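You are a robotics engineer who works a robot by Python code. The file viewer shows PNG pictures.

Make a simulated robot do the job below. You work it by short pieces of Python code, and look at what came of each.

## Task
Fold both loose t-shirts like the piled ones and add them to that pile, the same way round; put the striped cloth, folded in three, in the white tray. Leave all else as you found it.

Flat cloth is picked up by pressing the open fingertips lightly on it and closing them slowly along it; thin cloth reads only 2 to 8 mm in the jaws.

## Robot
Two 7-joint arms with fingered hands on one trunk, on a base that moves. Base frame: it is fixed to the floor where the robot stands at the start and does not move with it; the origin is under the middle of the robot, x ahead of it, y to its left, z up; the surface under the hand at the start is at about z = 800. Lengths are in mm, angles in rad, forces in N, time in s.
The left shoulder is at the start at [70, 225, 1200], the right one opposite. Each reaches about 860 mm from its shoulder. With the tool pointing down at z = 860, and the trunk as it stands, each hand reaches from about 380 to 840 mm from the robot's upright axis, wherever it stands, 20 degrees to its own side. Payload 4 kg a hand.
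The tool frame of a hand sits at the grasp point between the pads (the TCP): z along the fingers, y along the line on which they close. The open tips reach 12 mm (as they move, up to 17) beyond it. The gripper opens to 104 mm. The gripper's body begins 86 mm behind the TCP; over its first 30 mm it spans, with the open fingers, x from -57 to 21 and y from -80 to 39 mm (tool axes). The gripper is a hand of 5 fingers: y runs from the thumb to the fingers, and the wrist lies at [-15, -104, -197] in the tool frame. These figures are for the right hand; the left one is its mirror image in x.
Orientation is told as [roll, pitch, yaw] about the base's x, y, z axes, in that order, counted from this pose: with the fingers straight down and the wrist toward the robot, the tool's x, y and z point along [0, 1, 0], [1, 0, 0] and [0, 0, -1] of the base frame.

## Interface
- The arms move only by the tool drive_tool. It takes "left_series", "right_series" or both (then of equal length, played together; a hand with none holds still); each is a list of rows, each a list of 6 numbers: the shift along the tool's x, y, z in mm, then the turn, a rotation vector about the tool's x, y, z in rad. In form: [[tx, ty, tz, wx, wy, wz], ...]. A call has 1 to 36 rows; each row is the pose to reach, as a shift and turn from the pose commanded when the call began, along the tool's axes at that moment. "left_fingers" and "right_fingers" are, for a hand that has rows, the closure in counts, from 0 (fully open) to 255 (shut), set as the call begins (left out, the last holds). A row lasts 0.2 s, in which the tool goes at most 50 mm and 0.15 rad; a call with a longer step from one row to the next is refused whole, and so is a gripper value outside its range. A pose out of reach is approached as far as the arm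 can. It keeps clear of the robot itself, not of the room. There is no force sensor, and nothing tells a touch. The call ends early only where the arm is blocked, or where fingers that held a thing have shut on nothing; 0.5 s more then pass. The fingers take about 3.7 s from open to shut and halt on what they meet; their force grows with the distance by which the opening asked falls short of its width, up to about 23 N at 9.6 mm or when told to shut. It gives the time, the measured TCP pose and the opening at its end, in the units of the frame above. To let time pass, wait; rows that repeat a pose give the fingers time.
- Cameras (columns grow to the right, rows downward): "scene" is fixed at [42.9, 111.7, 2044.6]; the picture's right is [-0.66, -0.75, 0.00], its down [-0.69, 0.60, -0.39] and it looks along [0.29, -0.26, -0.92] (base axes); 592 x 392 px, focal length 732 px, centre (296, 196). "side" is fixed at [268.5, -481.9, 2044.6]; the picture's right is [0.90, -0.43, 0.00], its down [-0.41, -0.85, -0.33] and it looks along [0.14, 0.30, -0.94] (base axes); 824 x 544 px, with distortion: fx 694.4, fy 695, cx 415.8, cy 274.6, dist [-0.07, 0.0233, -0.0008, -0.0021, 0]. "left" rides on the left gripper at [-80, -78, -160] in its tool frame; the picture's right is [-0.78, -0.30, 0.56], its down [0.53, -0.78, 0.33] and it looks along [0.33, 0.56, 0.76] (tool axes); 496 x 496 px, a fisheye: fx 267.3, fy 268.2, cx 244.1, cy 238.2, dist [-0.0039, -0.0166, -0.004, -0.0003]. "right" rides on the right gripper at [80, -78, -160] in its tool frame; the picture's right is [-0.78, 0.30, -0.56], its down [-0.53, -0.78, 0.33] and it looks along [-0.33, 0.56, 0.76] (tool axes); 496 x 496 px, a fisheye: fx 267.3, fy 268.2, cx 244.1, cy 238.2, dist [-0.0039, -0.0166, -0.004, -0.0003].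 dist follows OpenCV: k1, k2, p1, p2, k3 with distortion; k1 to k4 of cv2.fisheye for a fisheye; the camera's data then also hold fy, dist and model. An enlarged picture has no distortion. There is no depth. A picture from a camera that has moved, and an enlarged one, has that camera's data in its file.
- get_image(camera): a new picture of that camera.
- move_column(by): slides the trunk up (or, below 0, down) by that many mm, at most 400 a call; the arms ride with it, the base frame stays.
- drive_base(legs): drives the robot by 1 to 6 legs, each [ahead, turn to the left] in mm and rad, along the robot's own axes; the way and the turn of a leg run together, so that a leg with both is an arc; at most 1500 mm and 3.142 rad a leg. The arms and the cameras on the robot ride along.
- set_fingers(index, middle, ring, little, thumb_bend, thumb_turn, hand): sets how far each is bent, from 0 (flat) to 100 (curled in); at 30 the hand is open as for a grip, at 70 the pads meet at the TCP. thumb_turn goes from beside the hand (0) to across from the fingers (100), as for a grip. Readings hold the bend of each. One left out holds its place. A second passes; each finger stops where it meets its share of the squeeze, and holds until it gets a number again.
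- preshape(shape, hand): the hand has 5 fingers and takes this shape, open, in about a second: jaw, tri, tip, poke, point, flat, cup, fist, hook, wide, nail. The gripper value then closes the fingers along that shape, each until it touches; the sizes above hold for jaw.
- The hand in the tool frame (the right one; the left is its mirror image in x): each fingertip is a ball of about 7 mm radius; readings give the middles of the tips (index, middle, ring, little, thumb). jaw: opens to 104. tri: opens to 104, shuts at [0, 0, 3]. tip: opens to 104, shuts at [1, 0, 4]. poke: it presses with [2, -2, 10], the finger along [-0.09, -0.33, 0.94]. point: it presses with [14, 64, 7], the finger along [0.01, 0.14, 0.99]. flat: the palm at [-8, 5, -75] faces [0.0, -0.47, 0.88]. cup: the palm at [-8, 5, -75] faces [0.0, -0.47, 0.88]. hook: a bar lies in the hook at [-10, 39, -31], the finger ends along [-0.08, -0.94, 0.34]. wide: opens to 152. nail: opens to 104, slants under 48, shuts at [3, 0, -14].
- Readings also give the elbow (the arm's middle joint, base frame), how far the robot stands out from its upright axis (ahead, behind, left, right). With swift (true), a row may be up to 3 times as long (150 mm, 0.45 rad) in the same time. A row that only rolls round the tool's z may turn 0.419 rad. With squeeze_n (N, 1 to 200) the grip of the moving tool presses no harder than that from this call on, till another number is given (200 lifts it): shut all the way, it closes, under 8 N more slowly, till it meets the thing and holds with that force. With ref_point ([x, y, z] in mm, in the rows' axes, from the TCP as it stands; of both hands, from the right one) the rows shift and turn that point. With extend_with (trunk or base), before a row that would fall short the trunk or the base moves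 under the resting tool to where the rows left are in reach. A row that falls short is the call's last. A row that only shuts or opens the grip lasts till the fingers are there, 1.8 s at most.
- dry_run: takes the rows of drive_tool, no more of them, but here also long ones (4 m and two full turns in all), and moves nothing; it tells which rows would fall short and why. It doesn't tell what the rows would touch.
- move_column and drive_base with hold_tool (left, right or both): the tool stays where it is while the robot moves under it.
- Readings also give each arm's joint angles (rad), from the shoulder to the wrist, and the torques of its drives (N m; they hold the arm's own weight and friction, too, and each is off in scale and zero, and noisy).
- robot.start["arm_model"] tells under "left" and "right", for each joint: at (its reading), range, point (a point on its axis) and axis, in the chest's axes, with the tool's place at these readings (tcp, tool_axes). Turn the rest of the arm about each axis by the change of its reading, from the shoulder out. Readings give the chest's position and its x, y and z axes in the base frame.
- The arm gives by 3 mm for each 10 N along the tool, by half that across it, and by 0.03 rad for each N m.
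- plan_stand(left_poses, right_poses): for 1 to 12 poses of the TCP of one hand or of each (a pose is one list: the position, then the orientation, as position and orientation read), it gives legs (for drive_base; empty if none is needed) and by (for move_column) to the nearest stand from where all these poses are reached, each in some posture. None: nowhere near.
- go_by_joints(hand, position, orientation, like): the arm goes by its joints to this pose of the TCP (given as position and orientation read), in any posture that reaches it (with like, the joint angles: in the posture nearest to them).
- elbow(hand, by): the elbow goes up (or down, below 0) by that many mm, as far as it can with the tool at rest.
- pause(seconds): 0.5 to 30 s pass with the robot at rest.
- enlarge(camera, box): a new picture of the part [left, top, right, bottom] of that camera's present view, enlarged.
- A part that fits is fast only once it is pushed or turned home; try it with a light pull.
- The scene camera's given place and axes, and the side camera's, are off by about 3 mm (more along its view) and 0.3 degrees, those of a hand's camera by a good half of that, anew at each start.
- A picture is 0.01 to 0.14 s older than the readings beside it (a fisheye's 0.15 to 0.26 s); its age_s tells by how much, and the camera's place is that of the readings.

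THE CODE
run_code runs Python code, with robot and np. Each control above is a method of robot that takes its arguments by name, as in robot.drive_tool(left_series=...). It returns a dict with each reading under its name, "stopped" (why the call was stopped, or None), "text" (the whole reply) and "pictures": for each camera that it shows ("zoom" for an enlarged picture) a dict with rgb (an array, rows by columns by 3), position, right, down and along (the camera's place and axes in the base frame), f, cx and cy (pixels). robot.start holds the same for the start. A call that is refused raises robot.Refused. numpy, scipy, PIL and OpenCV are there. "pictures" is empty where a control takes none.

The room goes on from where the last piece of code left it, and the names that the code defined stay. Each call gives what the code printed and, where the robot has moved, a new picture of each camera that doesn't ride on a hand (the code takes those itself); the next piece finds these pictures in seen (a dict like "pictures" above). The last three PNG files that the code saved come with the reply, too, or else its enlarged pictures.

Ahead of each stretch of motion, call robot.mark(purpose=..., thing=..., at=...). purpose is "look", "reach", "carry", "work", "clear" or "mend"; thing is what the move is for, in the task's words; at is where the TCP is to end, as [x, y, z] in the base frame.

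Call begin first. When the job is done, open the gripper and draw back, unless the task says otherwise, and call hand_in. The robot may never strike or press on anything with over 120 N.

Request:
begin()

```text
The code runs in /workdir/runs/start0.
time: 0.0
left_position: [552.4, 188.1, 985.8]
left_orientation: [-0.002, 0.0, 0.0]
left_grip_width: 103.7
left_shape: jaw
left_bend: [30.0, 30.0, 30.0, 30.0, 30.0, 97.0]
left_fingertips: [[-5.4, 57.1, 3.4], [10.9, 58.6, 4.0], [28.6, 59.5, -0.4], [43.1, 57.0, -19.0], [-0.5, -58.4, 2.0]]
left_joint angles: [0.827, 0.648, -0.667, 2.004, 0.621, -1.695, 0.787]
left_joint torques: [13.18, 4.23, 5.74, 0.62, -0.65, 0.7, -0.04]
left_elbow: [280.0, 414.0, 1028.0]
right_position: [450.4, -341.6, 963.9]
right_orientation: [0.0, 0.0, 0.002]
right_grip_width: 103.7
right_shape: jaw
right_bend: [30.0, 30.0, 30.0, 30.0, 30.0, 97.0]
right_fingertips: [[6.1, 57.7, 3.1], [-10.7, 59.0, 4.3], [-27.6, 59.0, -0.4], [-42.3, 57.1, -19.5], [0.0, -59.0, 1.9]]
right_joint angles: [0.227, 1.4, -0.284, 2.265, 0.955, -1.164, 0.813]
right_joint torques: [6.6, 10.84, 6.3, 0.93, -0.55, 0.59, -0.07]
right_elbow: [103.0, -549.0, 1144.0]
trunk travel left (down, up): [-695.0, 245.0]
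robot x, y, heading: [-2.8, 0.2, -0.0]
stands out: [630.0, 270.0, 490.0, 620.0]
chest position: [0.2, -0.1, 1200.1]
chest axes: [[1.0, 0.0, -0.0001], [0.0, 1.0, 0.0001], [0.0001, -0.0001, 1.0]]
at 0 s; pictures: scene, side
```

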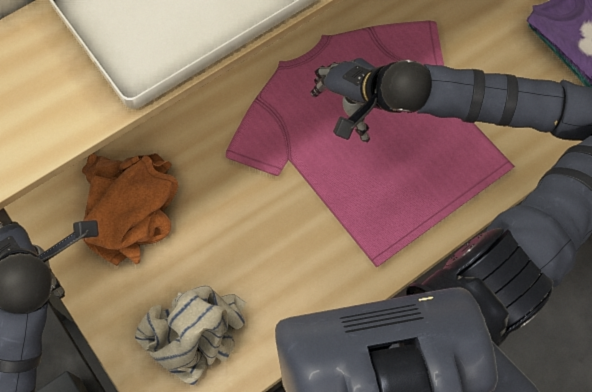

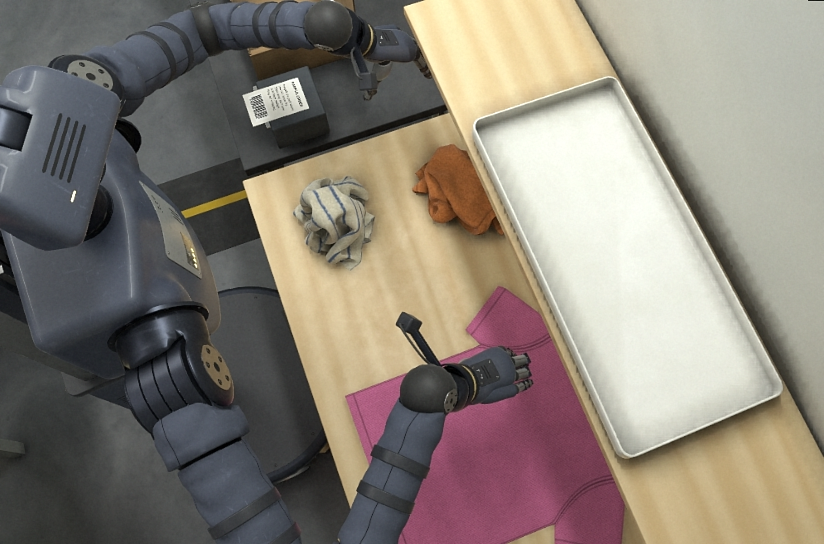

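```python
import numpy as np, cv2
from PIL import Image
print(robot.start.keys())
print(robot.start['arm_model'])
for k,v in robot.start['pictures'].items():
    print(k,{a:b for a,b in v.items() if a!='rgb'})
def save(p,name,scale=1):
    im=Image.fromarray(np.asarray(p['rgb'] if isinstance(p,dict) else p).astype(np.uint8))
    if scale!=1: im=im.resize((int(im.width*scale),int(im.height*scale)),Image.LANCZOS)
    im.save(name)
L=robot.get_image(camera='left'); R=robot.get_image(camera='right')
print(L['text'])
print({a:b for a,b in L['pictures']['left'].items() if a!='rgb'})
save(L['pictures']['left'],'l.png',2); save(R['pictures']['right'],'r.png',2)
save(robot.start['pictures']['scene'],'s.png',2)
```

```text
dict_keys(['stopped', 'text', 'time', 'left_position', 'left_orientation', 'left_grip_width', 'left_shape', 'left_bend', 'left_fingertips', 'left_joint angles', 'left_joint torques', 'left_elbow', 'right_position', 'right_orientation', 'right_grip_width', 'right_shape', 'right_bend', 'right_fingertips', 'right_joint angles', 'right_joint torques', 'right_elbow', 'trunk travel left (down, up)', 'robot x, y, heading', 'stands out', 'chest position', 'chest axes', 'pictures', 'arm_model'])
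{'left': {'at': [0.82659, 0.64717, -0.66724, 2.00451, 0.62151, -1.69471, 0.78645], 'range': [[-1.15192, 2.96706], [-0.40143, 2.56563], [-2.56563, 2.56563], [0.03491, 2.51327], [-2.86234, 2.86234], [-2.00713, 2.00713], [-3.00197, 3.00197]], 'point': [[69.8, 155.1, 0.1], [69.8, 225.1, 0.1], [127.9, 284.8, -53.4], [279.6, 414.2, -171.8], [345.2, 351.4, -127.0], [447.5, 203.6, -16.9], [480.6, 203.5, -60.8]], 'axis': [[0.0, -1.0, 0.0001], [0.6773, 0.0, 0.7357], [-0.5869, -0.6029, 0.5404], [-0.0706, -0.6268, -0.776], [-0.4853, 0.7013, -0.5222], [-0.5648, -0.7074, -0.425], [-0.6023, 0.0013, 0.7982]], 'slides': [False, False, False, False, False, False, False], 'tcp': [552.1, 188.2, -214.1], 'tool_axes': [[-0.0004, 1.0, -0.0019], [1.0, 0.0004, 0.0006], [0.0006, -0.0019, -1.0]]}, 'right': {'at': [0.22654, 1.40028, -0.28466, 2.26631, 0.95417, -1.16379, 0.8135], 'range': [[-1.15192, 2.96706], [-0.40143, 2.56563], [-2.56563, 2.56563], [0.03491, 2.51327], [-2.86234, 2.86234], [-2.00713, 2.00713], [-3.00197, 3.00197]], 'point': [[69.8, -154.9, 0.1], [69.8, -224.9, 0.1], [73.6, -322.5, -16.3], [102.4, -549.2, -55.5], [189.3, -497.5, -52.4], [345.5, -356.6, -38.8], [378.7, -356.6, -82.7]], 'axis': [[0.0, -1.0, 0.0001], [-0.9744, 0.0, -0.2248], [0.0381, -0.9855, -0.1652], [0.061, -0.1628, 0.9848], [0.7413, 0.668, 0.0645], [0.5806, -0.6865, 0.4377], [0.6026, 0.0009, -0.798]], 'slides': [False, False, False, False, False, False, False], 'tcp': [450.2, -341.5, -235.9], 'tool_axes': [[-0.0011, 1.0, 0.0003], [1.0, 0.0011, 0.001], [0.001, 0.0003, -1.0]]}}
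scene {'position': array([  42.9,  111.7, 2044.6]), 'right': array([-0.6562, -0.7546,  0.    ]), 'down': array([-0.6946,  0.604 , -0.3908]), 'along': array([ 0.2949, -0.2564, -0.9205]), 'f': 731.5, 'cx': 296.0, 'cy': 196.0, 'age_s': 0.024}
right {'position': array([ 371.5, -261.7, 1123.2]), 'right': array([ 0.2962, -0.7763,  0.5565]), 'down': array([-0.776 , -0.5353, -0.3336]), 'along': array([ 0.5569, -0.333 , -0.7609]), 'f': 267.3, 'cx': 244.1, 'cy': 238.2, 'fy': 268.2, 'dist': array([-0.0039, -0.0166, -0.004 , -0.0003]), 'model': 'fisheye', 'age_s': 0.215}
left {'position': array([ 475. ,  107.5, 1146.2]), 'right': array([-0.2956, -0.7769, -0.5559]), 'down': array([-0.7768,  0.5341, -0.3336]), 'along': array([ 0.556 ,  0.3332, -0.7615]), 'f': 267.3, 'cx': 244.1, 'cy': 238.2, 'fy': 268.2, 'dist': array([-0.0039, -0.0166, -0.004 , -0.0003]), 'model': 'fisheye', 'age_s': 0.167}
side {'position': array([ 268.5, -481.9, 2044.6]), 'right': array([ 0.9023, -0.4312,  0.    ]), 'down': array([-0.4074, -0.8524, -0.3277]), 'along': array([ 0.1413,  0.2957, -0.9448]), 'f': 694.4, 'cx': 415.8, 'cy': 274.6, 'fy': 695.0, 'dist': array([-0.07  ,  0.0233, -0.0008, -0.0021,  0.    ]), 'model': 'radial', 'age_s': 0.026}
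taken
{'position': array([ 475. ,  107.5, 1146.2]), 'right': array([-0.2956, -0.7769, -0.5559]), 'down': array([-0.7768,  0.5341, -0.3336]), 'along': array([ 0.556 ,  0.3332, -0.7615]), 'f': 267.3, 'cx': 244.1, 'cy': 238.2, 'fy': 268.2, 'dist': array([-0.0039, -0.0166, -0.004 , -0.0003]), 'model': 'fisheye', 'age_s': 0.167}
at 0 s; pictures: l.png, r.png, s.png
```

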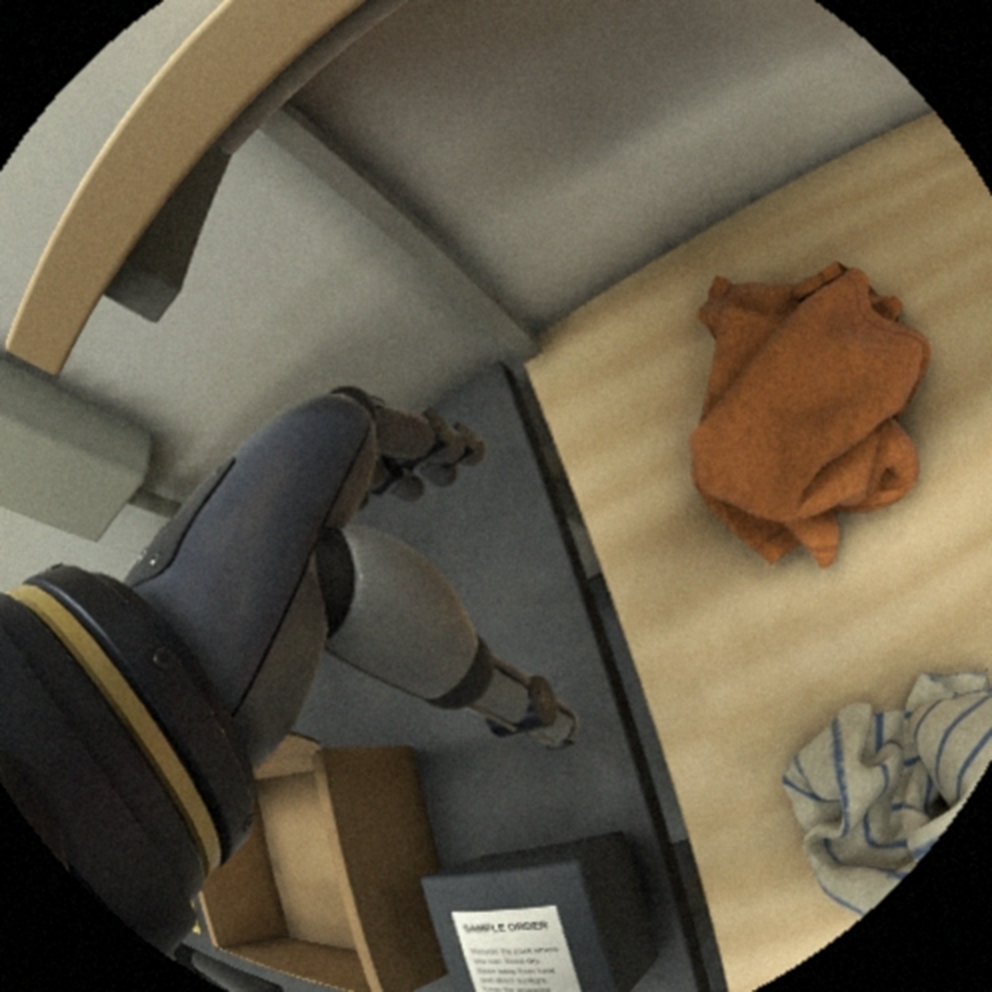

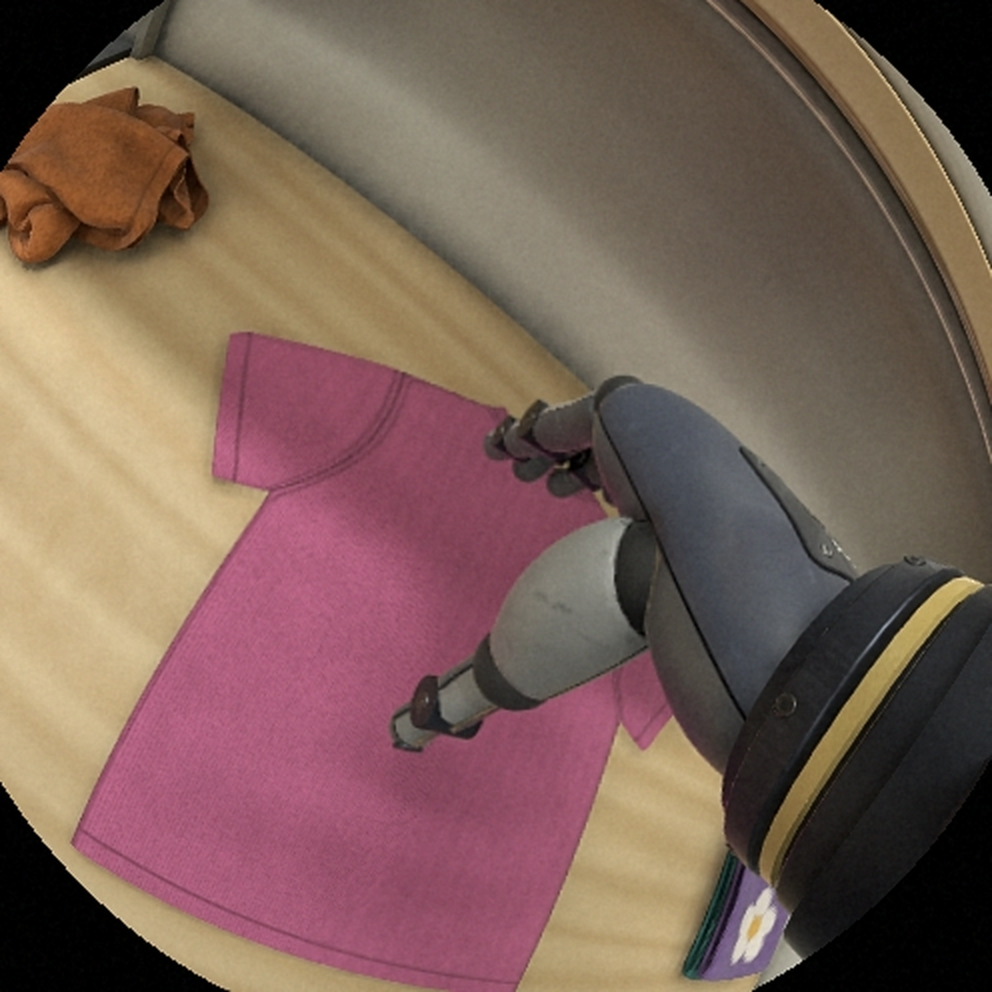

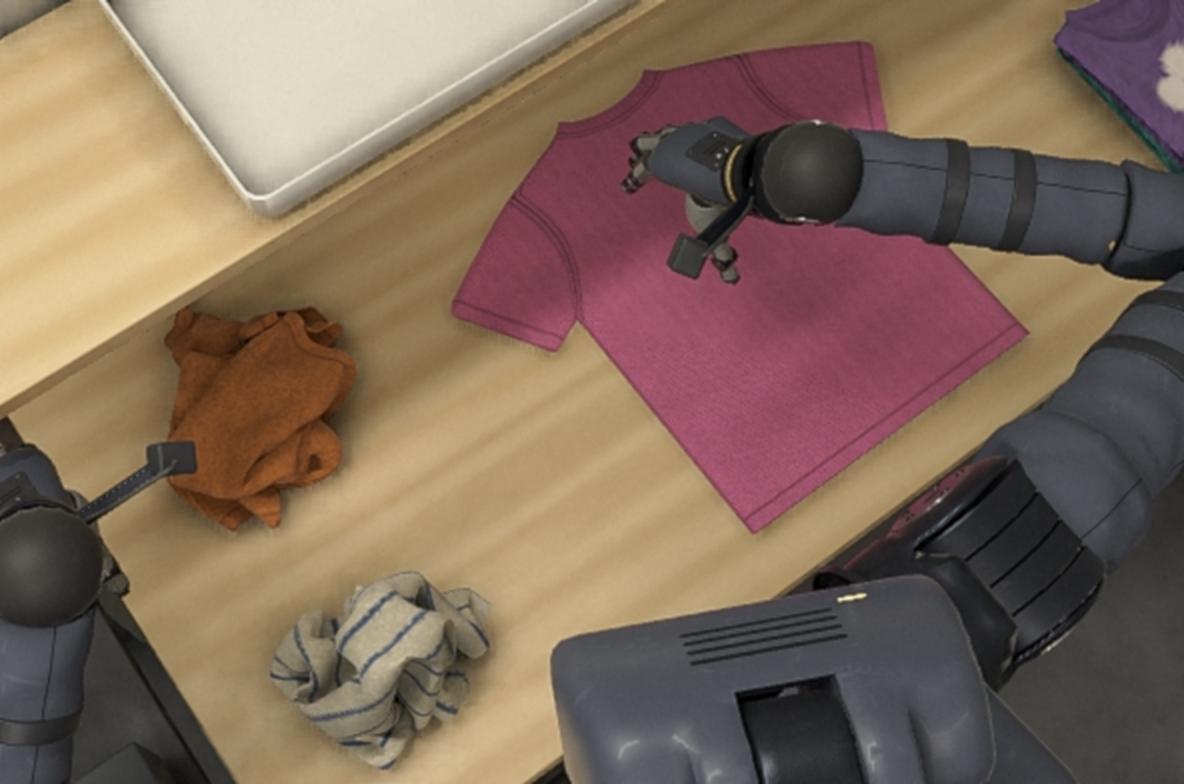

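```python
def proj(c,P):
    P=np.asarray(P,float); d=P-c['position']
    x=d@c['right']; y=d@c['down']; z=d@c['along']
    m=c.get('model'); fy=c.get('fy',c['f'])
    if m=='fisheye':
        r=np.hypot(x,y); th=np.arctan2(r,z); k=c['dist']
        td=th*(1+k[0]*th**2+k[1]*th**4+k[2]*th**6+k[3]*th**8)
        s=td/np.maximum(r,1e-9); u=x*s; v=y*s
        bad=th>1.15
        u=np.where(bad,1e3,u)
    else:
        u=x/z; v=y/z
        if m=='radial':
            k1,k2,p1,p2,k3=c['dist']; r2=u*u+v*v; f=1+k1*r2+k2*r2**2+k3*r2**3
            u,v=u*f+2*p1*u*v+p2*(r2+2*u*u), v*f+p1*(r2+2*v*v)+2*p2*u*v
        u=np.where(z<=0,1e3,u)
    return np.stack([c['f']*u+c['cx'],fy*v+c['cy']],-1)
def ray(c,uv):
    fy=c.get('fy',c['f']); m=c.get('model')
    K=np.array([[c['f'],0,c['cx']],[0,fy,c['cy']],[0,0,1.]])
    p=np.array(uv,float).reshape(1,1,2)
    if m=='fisheye':
        a=(uv[0]-c['cx'])/c['f']; b=(uv[1]-c['cy'])/fy; td=np.hypot(a,b); k=c['dist']; th=td
        for _ in range(30): th=td/(1+k[0]*th**2+k[1]*th**4+k[2]*th**6+k[3]*th**8)
        d=np.array([a/td*np.sin(th),b/td*np.sin(th),np.cos(th)])
    elif m=='radial':
        q=cv2.undistortPoints(p,K,np.array(c['dist']))[0,0]; d=np.array([q[0],q[1],1])
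    else: d=np.array([(uv[0]-c['cx'])/c['f'],(uv[1]-c['cy'])/fy,1])
    d=d[0]*c['right']+d[1]*c['down']+d[2]*c['along']
    return d/np.linalg.norm(d)
def bp(c,uv,z=800):
    d=ray(c,uv); t=(z-c['position'][2])/d[2]; return c['position']+t*d
def tri(*obs):
    A=np.zeros((3,3)); b=np.zeros(3)
    for c,uv in obs:
        d=ray(c,uv); M=np.eye(3)-np.outer(d,d); A+=M; b+=M@c['position']
    P=np.linalg.solve(A,b)
    return P,[round(float(np.linalg.norm(np.cross(P-c['position'],ray(c,uv)))),1) for c,uv in obs]
def top(c,xr=(150,900),yr=(-1000,200),z=800,s=1.0,grid=50):
    # picture: up=+x, left=+y
    xs=np.arange(xr[1],xr[0],-1/s); ys=np.arange(yr[1],yr[0],-1/s)
    Y,X=np.meshgrid(ys,xs); P=np.stack([X,Y,np.full_like(X,z)],-1)
    uv=proj(c,P).astype(np.float32)
    im=cv2.remap(np.ascontiguousarray(c['rgb']).astype(np.uint8),uv[...,0],uv[...,1],cv2.INTER_CUBIC)
    if grid:
        ov=im.copy()
        for x in range(int(np.ceil(xr[0]/grid)*grid),int(xr[1])+1,grid):
            r=int(round((xr[1]-x)*s)); cv2.line(ov,(0,r),(im.shape[1],r),(0,255,255),1)
        for y in range(int(np.ceil(yr[0]/grid)*grid),int(yr[1])+1,grid):
            q=int(round((yr[1]-y)*s)); cv2.line(ov,(q,0),(q,im.shape[0]),(0,255,255),1)
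        im=cv2.addWeighted(ov,0.22,im,0.78,0)
        for x in range(int(np.ceil(xr[0]/grid)*grid),int(xr[1])+1,grid):
            r=int(round((xr[1]-x)*s)); cv2.putText(im,str(x),(2,r-2),0,0.4,(255,255,0),1,cv2.LINE_AA)
        g2=grid if grid*s>=45 else 2*grid
        for y in range(int(np.ceil(yr[0]/g2)*g2),int(yr[1])+1,g2):
            q=int(round((yr[1]-y)*s)); cv2.putText(im,str(y),(q+2,11),0,0.4,(255,255,0),1,cv2.LINE_AA)
    return im
S0=robot.start['pictures']
save(top(S0['scene']),'a.png'); save(top(S0['side']),'b.png'); save(top(S0['right']),'c.png')
```

```text
at 0 s; pictures: a.png, b.png, c.png
```

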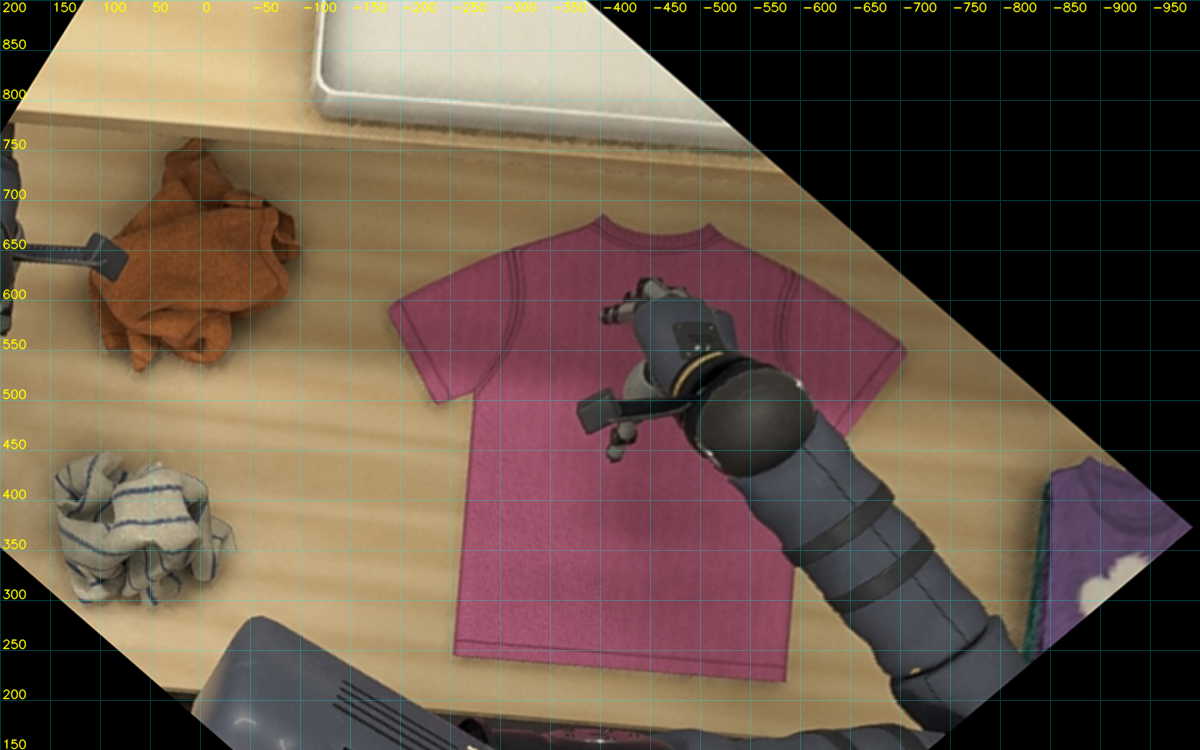

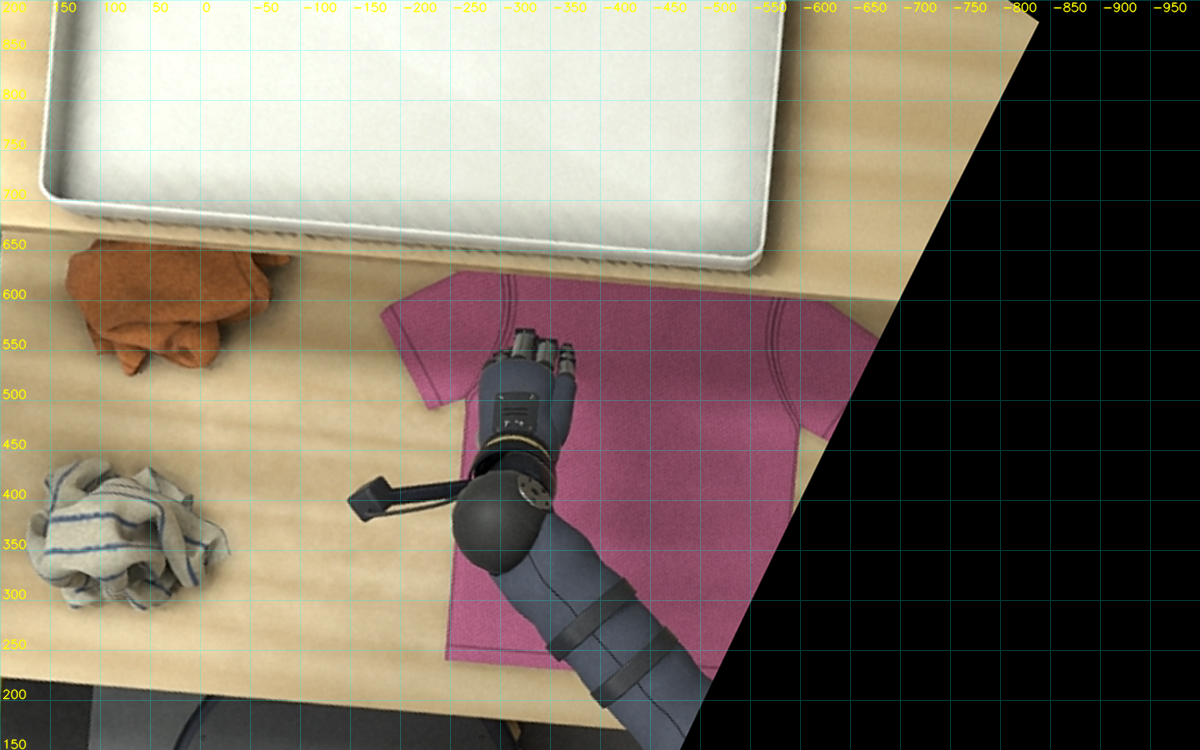

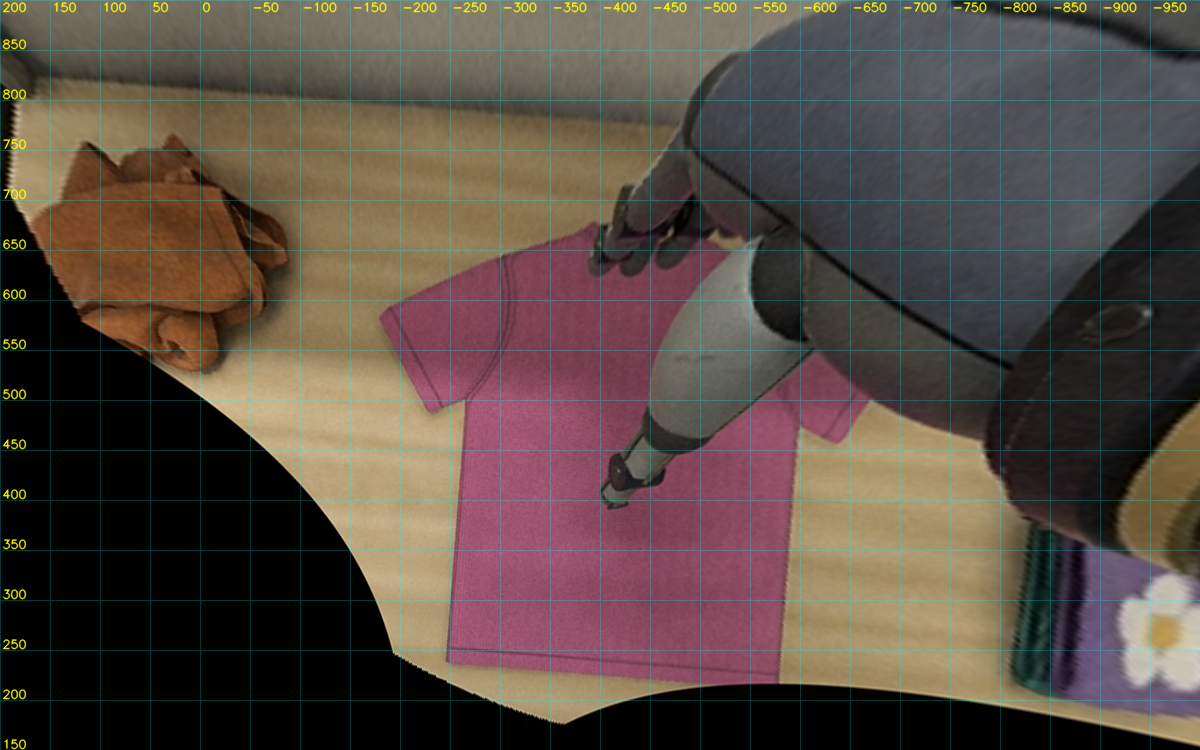

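```python
z1=robot.enlarge(camera='scene',box=[492,0,592,100]); save(z1['pictures']['zoom'],'a.png')
print({a:b for a,b in z1['pictures']['zoom'].items() if a!='rgb'}, z1['pictures']['zoom']['rgb'].shape)
z2=robot.enlarge(camera='right',box=[320,400,416,496]); save(z2['pictures']['zoom'],'b.png')
z3=robot.enlarge(camera='side',box=[230,60,330,150]); save(z3['pictures']['zoom'],'c.png')
```

```text
{'position': array([  42.9,  111.7, 2044.6]), 'right': array([-0.6562, -0.7546,  0.    ]), 'down': array([-0.6946,  0.604 , -0.3908]), 'along': array([ 0.2949, -0.2564, -0.9205]), 'f': 2867.4, 'cx': -568.3, 'cy': 768.3, 'age_s': 0.024} (392, 592, 3)
at 0 s; pictures: a.png, b.png, c.png
```

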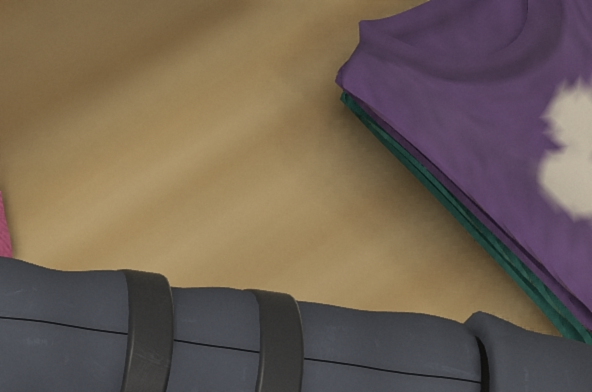

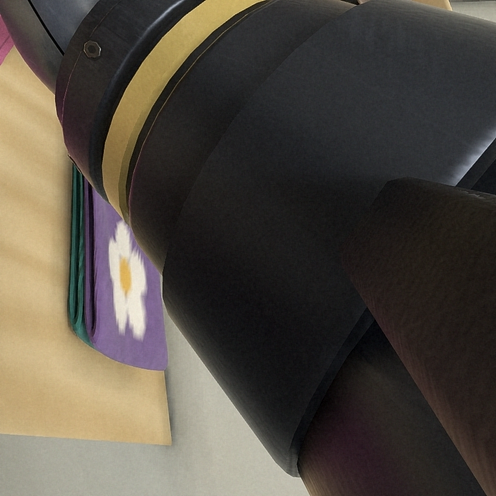

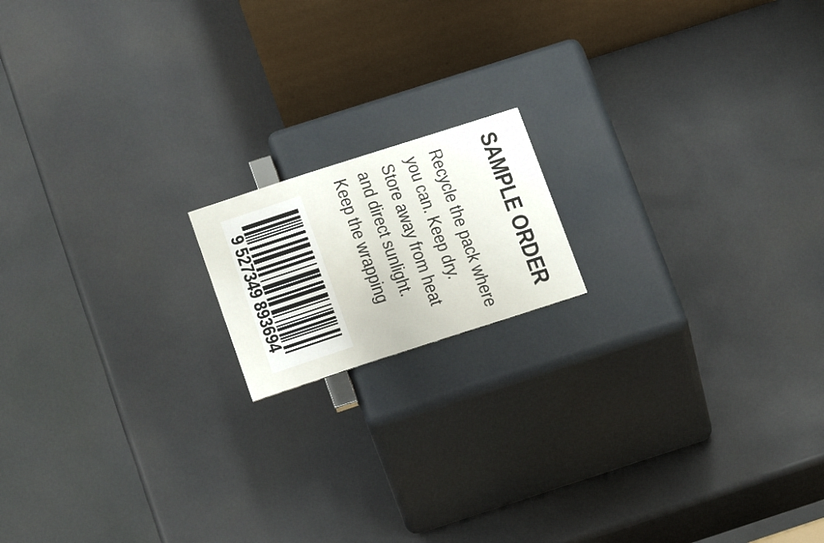

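```python
sc,sd,lc,rc=S0['scene'],S0['side'],S0['left'],S0['right']
# tray near-left corner
print('tray corner',tri((sc,(131,100)),(sd,(476,123))))
print('shelf corner', tri((sd,(404,7)),(lc,(4,173))))
print('shelf corner bottom from l', [bp(lc,(27,187),z) for z in (1020,1040,1060)])
for z in (1040,1060,1080,1100):
    print(z,[np.round(bp(sd,uv,z)) for uv in [(404,7),(630,505),(474,120),(614,75),(783,395),(622,460),(575,0)]], [np.round(bp(sc,uv,z)) for uv in [(0,205),(320,2)]])
print('table', [np.round(bp(sd,uv,800)) for uv in [(243,180),(347,505),(445,113)]], np.round(bp(lc,(263,182),800)))
zz=z2['pictures']['zoom']
print('table right', np.round(bp(zz,(171,445),800)), np.round(bp(zz,(165,372),800)), np.round(bp(zz,(0,434),800)))
for z in (800,820,840): print(z,np.round(bp(zz,(72,328),z)),np.round(bp(zz,(166,369),z)),np.round(bp(zz,(92,343),z)), np.round(bp(zz,(125,270),z)))
save(top(zz,xr=(100,500),yr=(-1200,-700),z=830,s=2),'a.png')
save(top(z1['pictures']['zoom'],xr=(100,500),yr=(-1200,-700),z=830,s=2),'b.png')
z4=robot.enlarge(camera='side',box=[280,165,400,275]); save(z4['pictures']['zoom'],'c.png')
```

```text
tray corner (array([ 567.65345734,  -49.74520625, 1194.13461797]), [2.0, 2.0])
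shelf corner (array([ 578.16065191,  207.16733435, 1155.60365132]), [0.6, 0.6])
shelf corner bottom from l [array([2558.79494498, 2128.12049551, 1020.        ]), array([2228.55802818, 1807.89537736, 1040.        ]), array([1898.32111139, 1487.67025921, 1060.        ])]
1040 [array([ 618.,  297., 1040.]), array([ 542., -603., 1040.]), array([ 624.,   36., 1040.]), array([ 884.,   13., 1040.]), array([ 827., -571., 1040.]), array([ 563., -545., 1040.]), array([ 904.,  181., 1040.])] [array([ 642.,  173., 1040.]), array([ 606., -431., 1040.])]
1060 [array([ 611.,  282., 1060.]), array([ 536., -600., 1060.]), array([ 617.,   26., 1060.]), array([ 872.,    3., 1060.]), array([ 816., -570., 1060.]), array([ 557., -543., 1060.]), array([ 892.,  168., 1060.])] [array([ 630.,  172., 1060.]), array([ 594., -420., 1060.])]
1080 [array([ 604.,  266., 1080.]), array([ 531., -598., 1080.]), array([ 610.,   16., 1080.]), array([ 860.,   -7., 1080.]), array([ 805., -568., 1080.]), array([ 551., -542., 1080.]), array([ 879.,  155., 1080.])] [array([ 618.,  170., 1080.]), array([ 583., -409., 1080.])]
1100 [array([ 597.,  251., 1100.]), array([ 526., -595., 1100.]), array([ 603.,    5., 1100.]), array([ 847.,  -16., 1100.]), array([ 794., -566., 1100.]), array([ 545., -541., 1100.]), array([ 866.,  141., 1100.])] [array([ 606.,  169., 1100.]), array([ 572., -399., 1100.])]
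table [array([229., 237., 800.]), array([ 168., -419.,  800.]), array([662., 201., 800.])] [807. 185. 800.]
table right [  122. -1044.   800.] [  179. -1054.   800.] [ 150. -694.  800.]
800 [ 215. -820.  800.] [  181. -1059.   800.] [ 204. -864.  800.] [ 272. -966.  800.]
820 [ 224. -785.  820.] [  193. -1009.   820.] [ 214. -827.  820.] [ 278. -923.  820.]
840 [ 234. -751.  840.] [ 205. -960.  840.] [ 224. -789.  840.] [ 284. -879.  840.]
at 0 s; pictures: a.png, b.png, c.png
```

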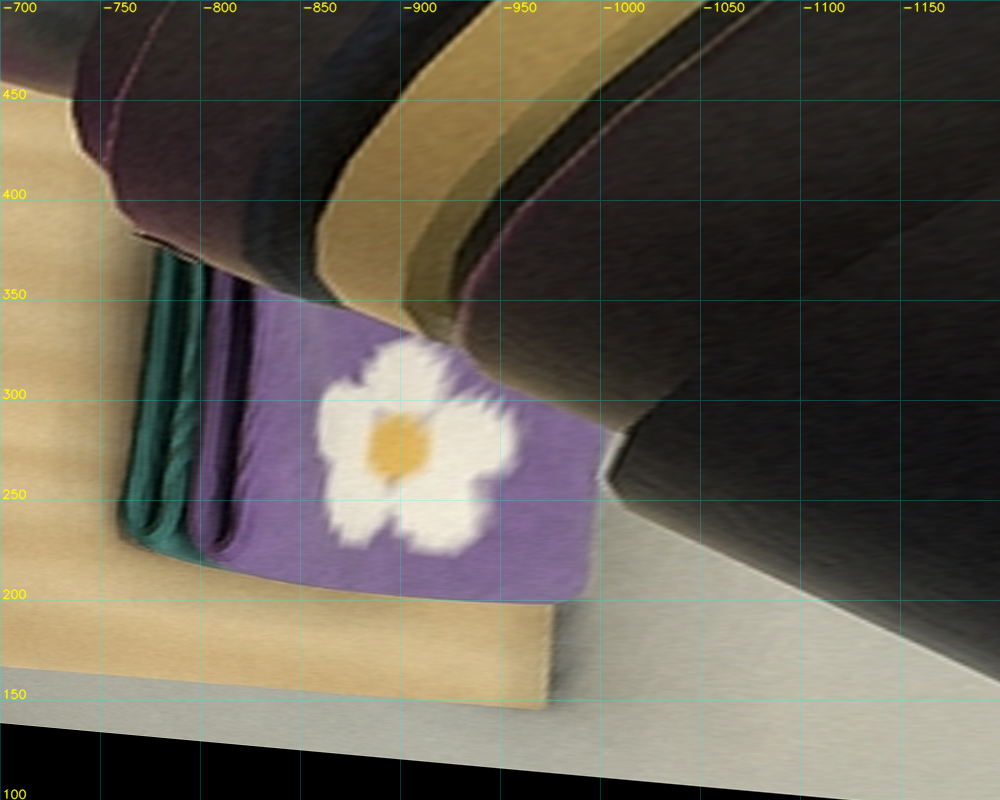

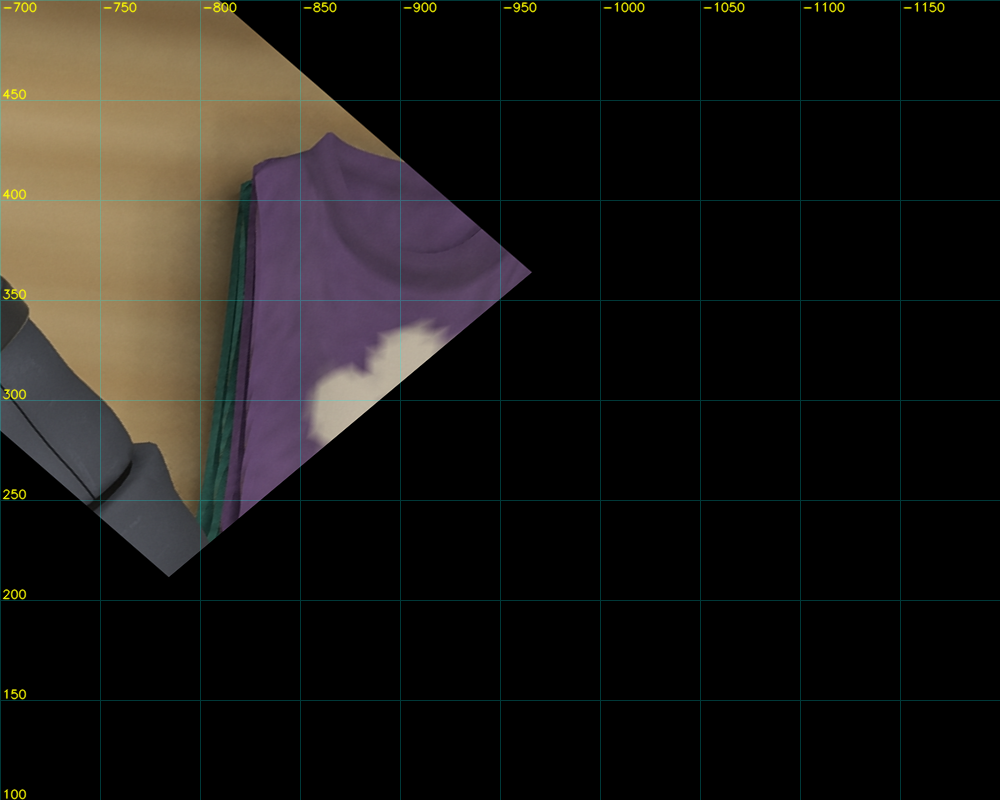

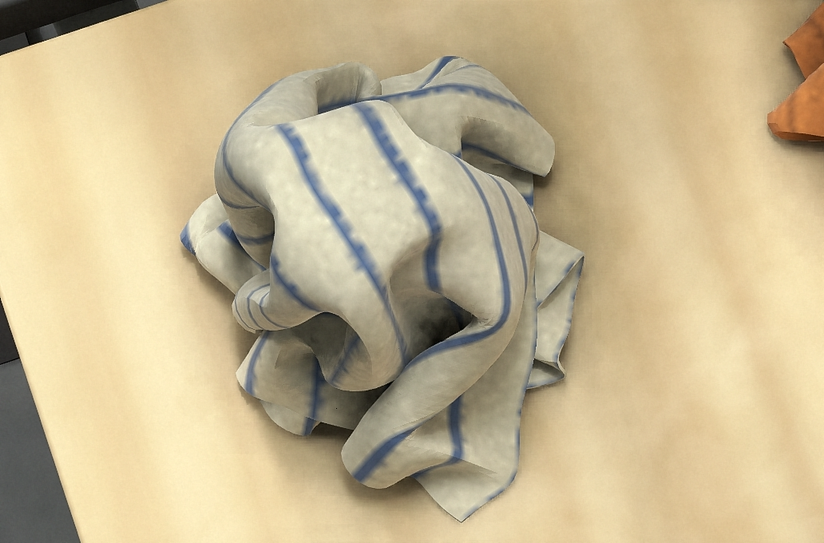

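```python
z=robot.enlarge(camera='side',box=[0,300,360,544]); save(z['pictures']['zoom'],'a.png')
print([np.round(bp(sd,uv,0)) for uv in [(22,448),(0,440),(0,544),(150,544),(0,0),(0,300)]])
print([np.round(bp(sd,(22,448),zz_)) for zz_ in (0,300,800,1200)])
z=robot.enlarge(camera='scene',box=[55,145,205,275]); save(z['pictures']['zoom'],'b.png',1.7)
z=robot.enlarge(camera='left',box=[330,120,480,290]); save(z['pictures']['zoom'],'c.png',2)
```

```text
[array([-696.,  169.,   -0.]), array([-751.,  220.,    0.]), array([-828.,  -63.,    0.]), array([-437., -241.,    0.]), array([-356., 1802.,    0.]), array([-639.,  644.,    0.])]
[array([-696.,  169.,   -0.]), array([-555.,   74.,  300.]), array([-319.,  -85.,  800.]), array([-130., -213., 1200.])]
at 0 s; pictures: a.png, b.png, c.png
```

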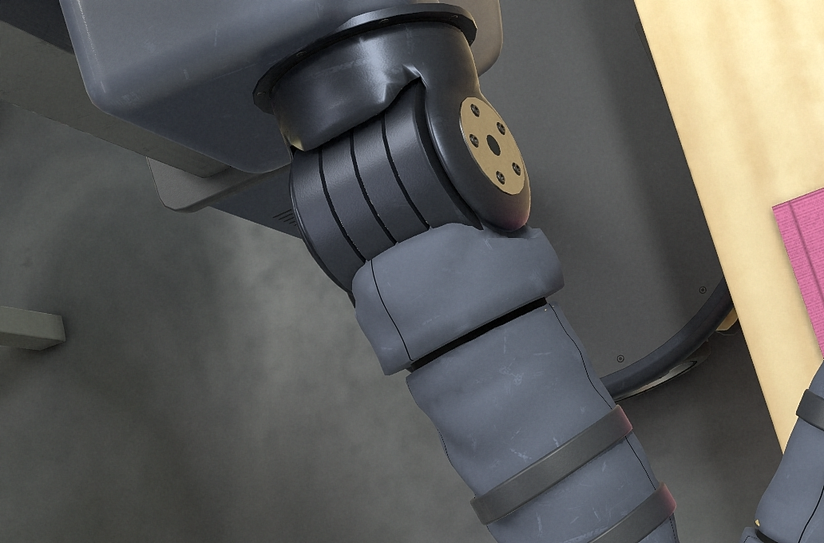

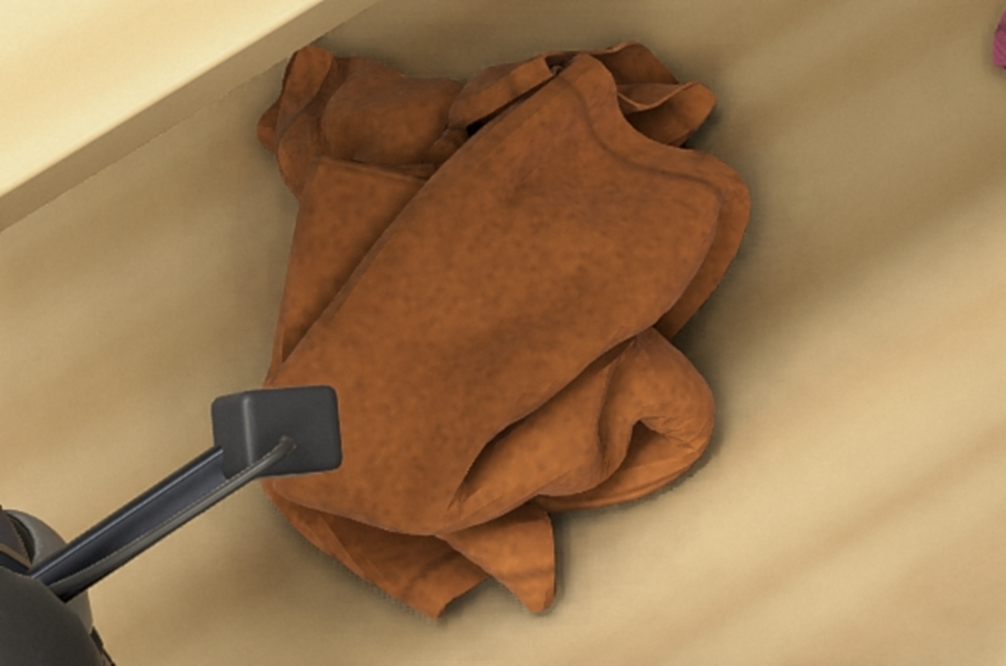

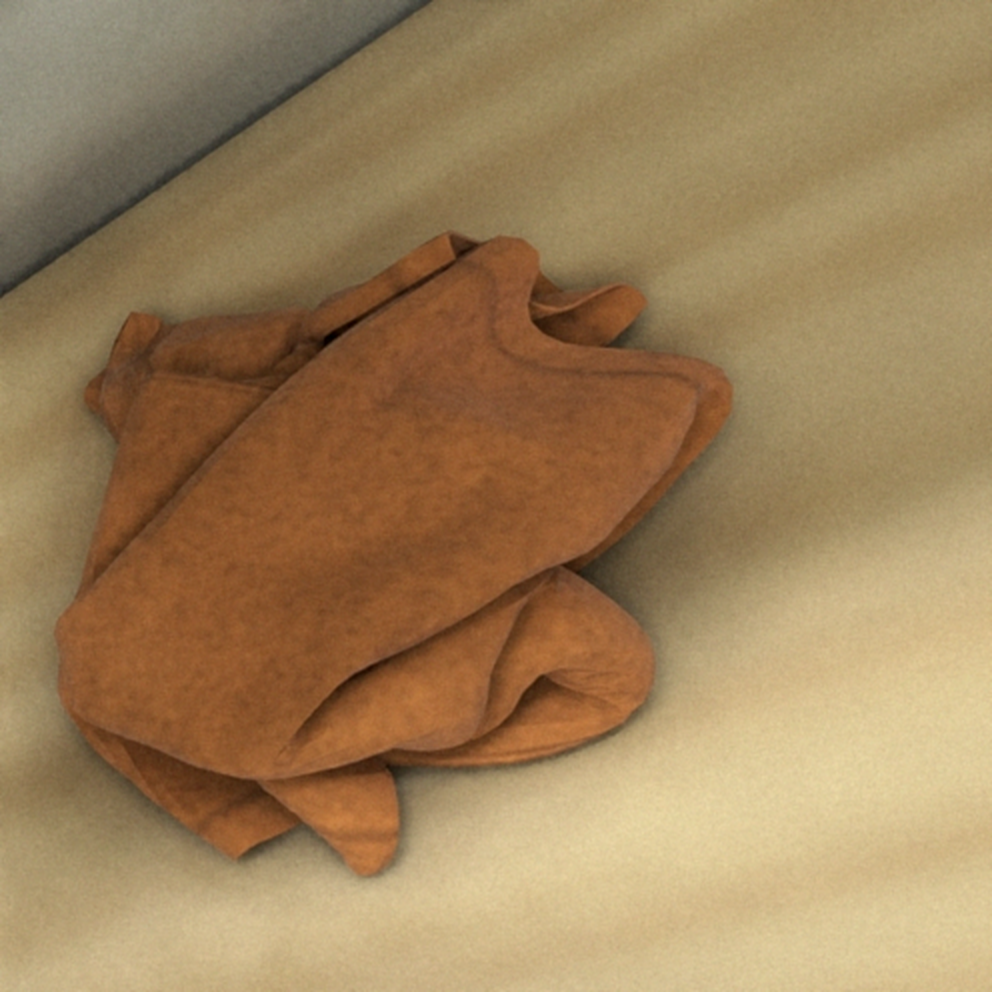

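```python
from scipy.spatial.transform import Rotation as Rot, Slerp
from scipy.optimize import least_squares
TH=-0.083
RT=Rot.from_euler('z',TH).as_matrix()
def T2B(p): return RT@np.asarray(p,float)
def B2T(p): return RT.T@np.asarray(p,float)
R0=np.array([[0,1,0],[1,0,0],[0,0,-1.]]).T
def ori2R(o): return Rot.from_euler('xyz',o).as_matrix()@R0
def R2ori(R): return Rot.from_matrix(R@R0.T).as_euler('xyz')
def rv(a): return Rot.from_rotvec(a).as_matrix()
def OR(yaw=0,lean_u=0,lean_v=0):
    # table-frame orientation (deg): yaw, then fingers lean toward +u by lean_u, toward +v by lean_v
    return RT@rv([np.radians(lean_v),-np.radians(lean_u),0])@rv([0,0,np.radians(yaw)])@R0
AM=robot.start['arm_model']
def fk(h,q):
    m=AM[h]; R=np.eye(3); t=np.zeros(3); pts=[]
    for i in range(7):
        p=np.array(m['point'][i]); a=np.array(m['axis'][i]); a=a/np.linalg.norm(a)
        pts.append(R@p+t)
        Ri=rv(a*(q[i]-m['at'][i])); t=t+R@(p-Ri@p); R=R@Ri
    return R@np.array(m['tcp'])+t, R@np.array(m['tool_axes']).T, pts
def ik(h,p,R,base,q0=None,ez=None):
    # base=(x,y,heading,chest z)
    Rb=rv([0,0,base[2]]); o=np.array([base[0],base[1],base[3]])
    pl=Rb.T@(p-o); Rl=Rb.T@R
    rg=np.array(AM[h]['range']); q0=np.array(AM[h]['at'] if q0 is None else q0)
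    q0=np.clip(q0,rg[:,0]+.03,rg[:,1]-.03)
    def f(q):
        a,b,pts=fk(h,q)
        e=[(a-pl),200*Rot.from_matrix(b@Rl.T).as_rotvec(),0.5*(q-q0)]
        if ez is not None: e.append([0.02*(pts[3][2]+o[2]-ez)])
        return np.concatenate(e)
    s=least_squares(f,q0,bounds=(rg[:,0]+.02,rg[:,1]-.02))
    a,b,pts=fk(h,s.x)
    return s.x,np.linalg.norm(f(s.x)[:6]),B2T(Rb@pts[3]+o),B2T(Rb@pts[5]+o)
def baseT(u,v,hd=0,z=1200):
    b=T2B([u,v,0]); return (b[0],b[1],TH+hd,z)
def test(h,lst,base,ez=None):
    q=None
    for p,R in lst:
        q,e,el,wr=ik(h,T2B(p),R,base,q,ez)
        print(h,p,'err %.1f'%e,np.round(q,2),'el',np.round(el),'wr',np.round(wr))
for ub,zc in ((-60,1200),(-100,1150)):
    print(ub,zc); b=baseT(ub,-392,0,zc)
    test('right',[((595,-645,810),OR(90,25)),((595,-475,900),OR(90,25)),((595,-300,815),OR(90,25))],b)
    test('left',[((275,-550,810),OR(-90,0)),((275,-392,815),OR(-90,0))],b)
    test('left',[((680,-320,815),OR(-30,0)),((280,-320,815),OR(-30,0))],b)
def topT(c,ur=(150,850),vr=(-1050,300),z=800,s=1.0,grid=50):
    c2=dict(c)
    for k in ('position','right','down','along'): c2[k]=B2T(c[k])
    return top(c2,ur,vr,z,s,grid)
def bpT(c,uv,z=800): return B2T(bp(c,uv,z))
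print(robot.dry_run(right_series=[[0,50,0,0,0,0.5]])['text'])
save(topT(sd,(200,750),(-700,-100),802,1.6),'a.png'); save(topT(sc,(200,750),(-700,-100),802,1.6),'b.png'); save(topT(rc,(200,750),(-700,-100),802,1.6),'c.png')
```

```text
-60 1200
right (595, -645, 810) err 0.0 [ 0.73  0.53 -0.51  1.08  1.36 -1.18 -1.71] el [ 216. -776.  996.] wr [ 525. -749.  995.]
right (595, -475, 900) err 0.0 [ 0.85  0.33 -0.63  1.32  1.1  -1.23 -1.22] el [ 257. -713. 1003.] wr [ 525. -579. 1085.]
right (595, -300, 815) err 0.0 [ 0.87 -0.06 -0.78  0.91  0.89 -0.94 -1.19] el [ 270. -582.  999.] wr [ 525. -404. 1000.]
left (275, -550, 810) err 0.0 [ 0.67  0.11 -1.26  1.76  0.82 -1.19 -0.2 ] el [ 220. -149.  945.] wr [ 290. -445. 1007.]
left (275, -392, 815) err 0.0 [ 0.61  0.58 -1.15  2.08  1.01 -1.14 -0.35] el [180.   0. 971.] wr [ 290. -287. 1012.]
left (680, -320, 815) err 0.0 [ 1.04  0.06 -0.74  0.61  0.79 -0.88 -0.23] el [ 302. -162. 1046.] wr [ 597. -255. 1012.]
left (280, -320, 815) err 0.0 [-0.01  0.49 -0.71  2.37  0.14 -1.4   0.39] el [ 20. -24. 902.] wr [ 197. -255. 1012.]
-100 1150
right (595, -645, 810) err 0.0 [ 0.9   0.47 -0.5   0.92  1.33 -1.27 -1.72] el [ 215. -757.  979.] wr [ 525. -749.  995.]
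right (595, -475, 900) err 0.0 [ 1.01  0.27 -0.61  1.14  1.13 -1.29 -1.27] el [ 251. -692.  993.] wr [ 525. -579. 1085.]
right (595, -300, 815) err 0.0 [ 1.04 -0.13 -0.74  0.72  0.97 -0.98 -1.26] el [ 258. -562.  997.] wr [ 525. -404. 1000.]
left (275, -550, 810) err 0.0 [ 0.75  0.07 -1.15  1.72  0.91 -1.29 -0.25] el [ 202. -162.  915.] wr [ 290. -445. 1007.]
left (275, -392, 815) err 0.0 [ 0.66  0.51 -0.99  2.04  1.12 -1.3  -0.39] el [161. -19. 924.] wr [ 290. -287. 1012.]
left (680, -320, 815) err 5.1 [ 1.3  -0.1  -0.57  0.13  0.81 -0.8  -0.48] el [ 289. -212. 1079.] wr [ 590. -254. 1012.]
left (280, -320, 815) err 255.6 [ 1.22 -0.28 -0.65  0.05  0.76 -1.6  -0.33] el [ 270. -271. 1058.] wr [ 550. -356.  954.]
every row is in reach
right fingertips at the last pose, as now bent (base frame): [[554.0, -364.0, 961.0], [547.0, -379.0, 960.0], [539.0, -394.0, 964.0], [530.0, -407.0, 983.0], [449.0, -313.0, 962.0]]
at 0 s; pictures: scene, side, a.png, b.png, c.png
```

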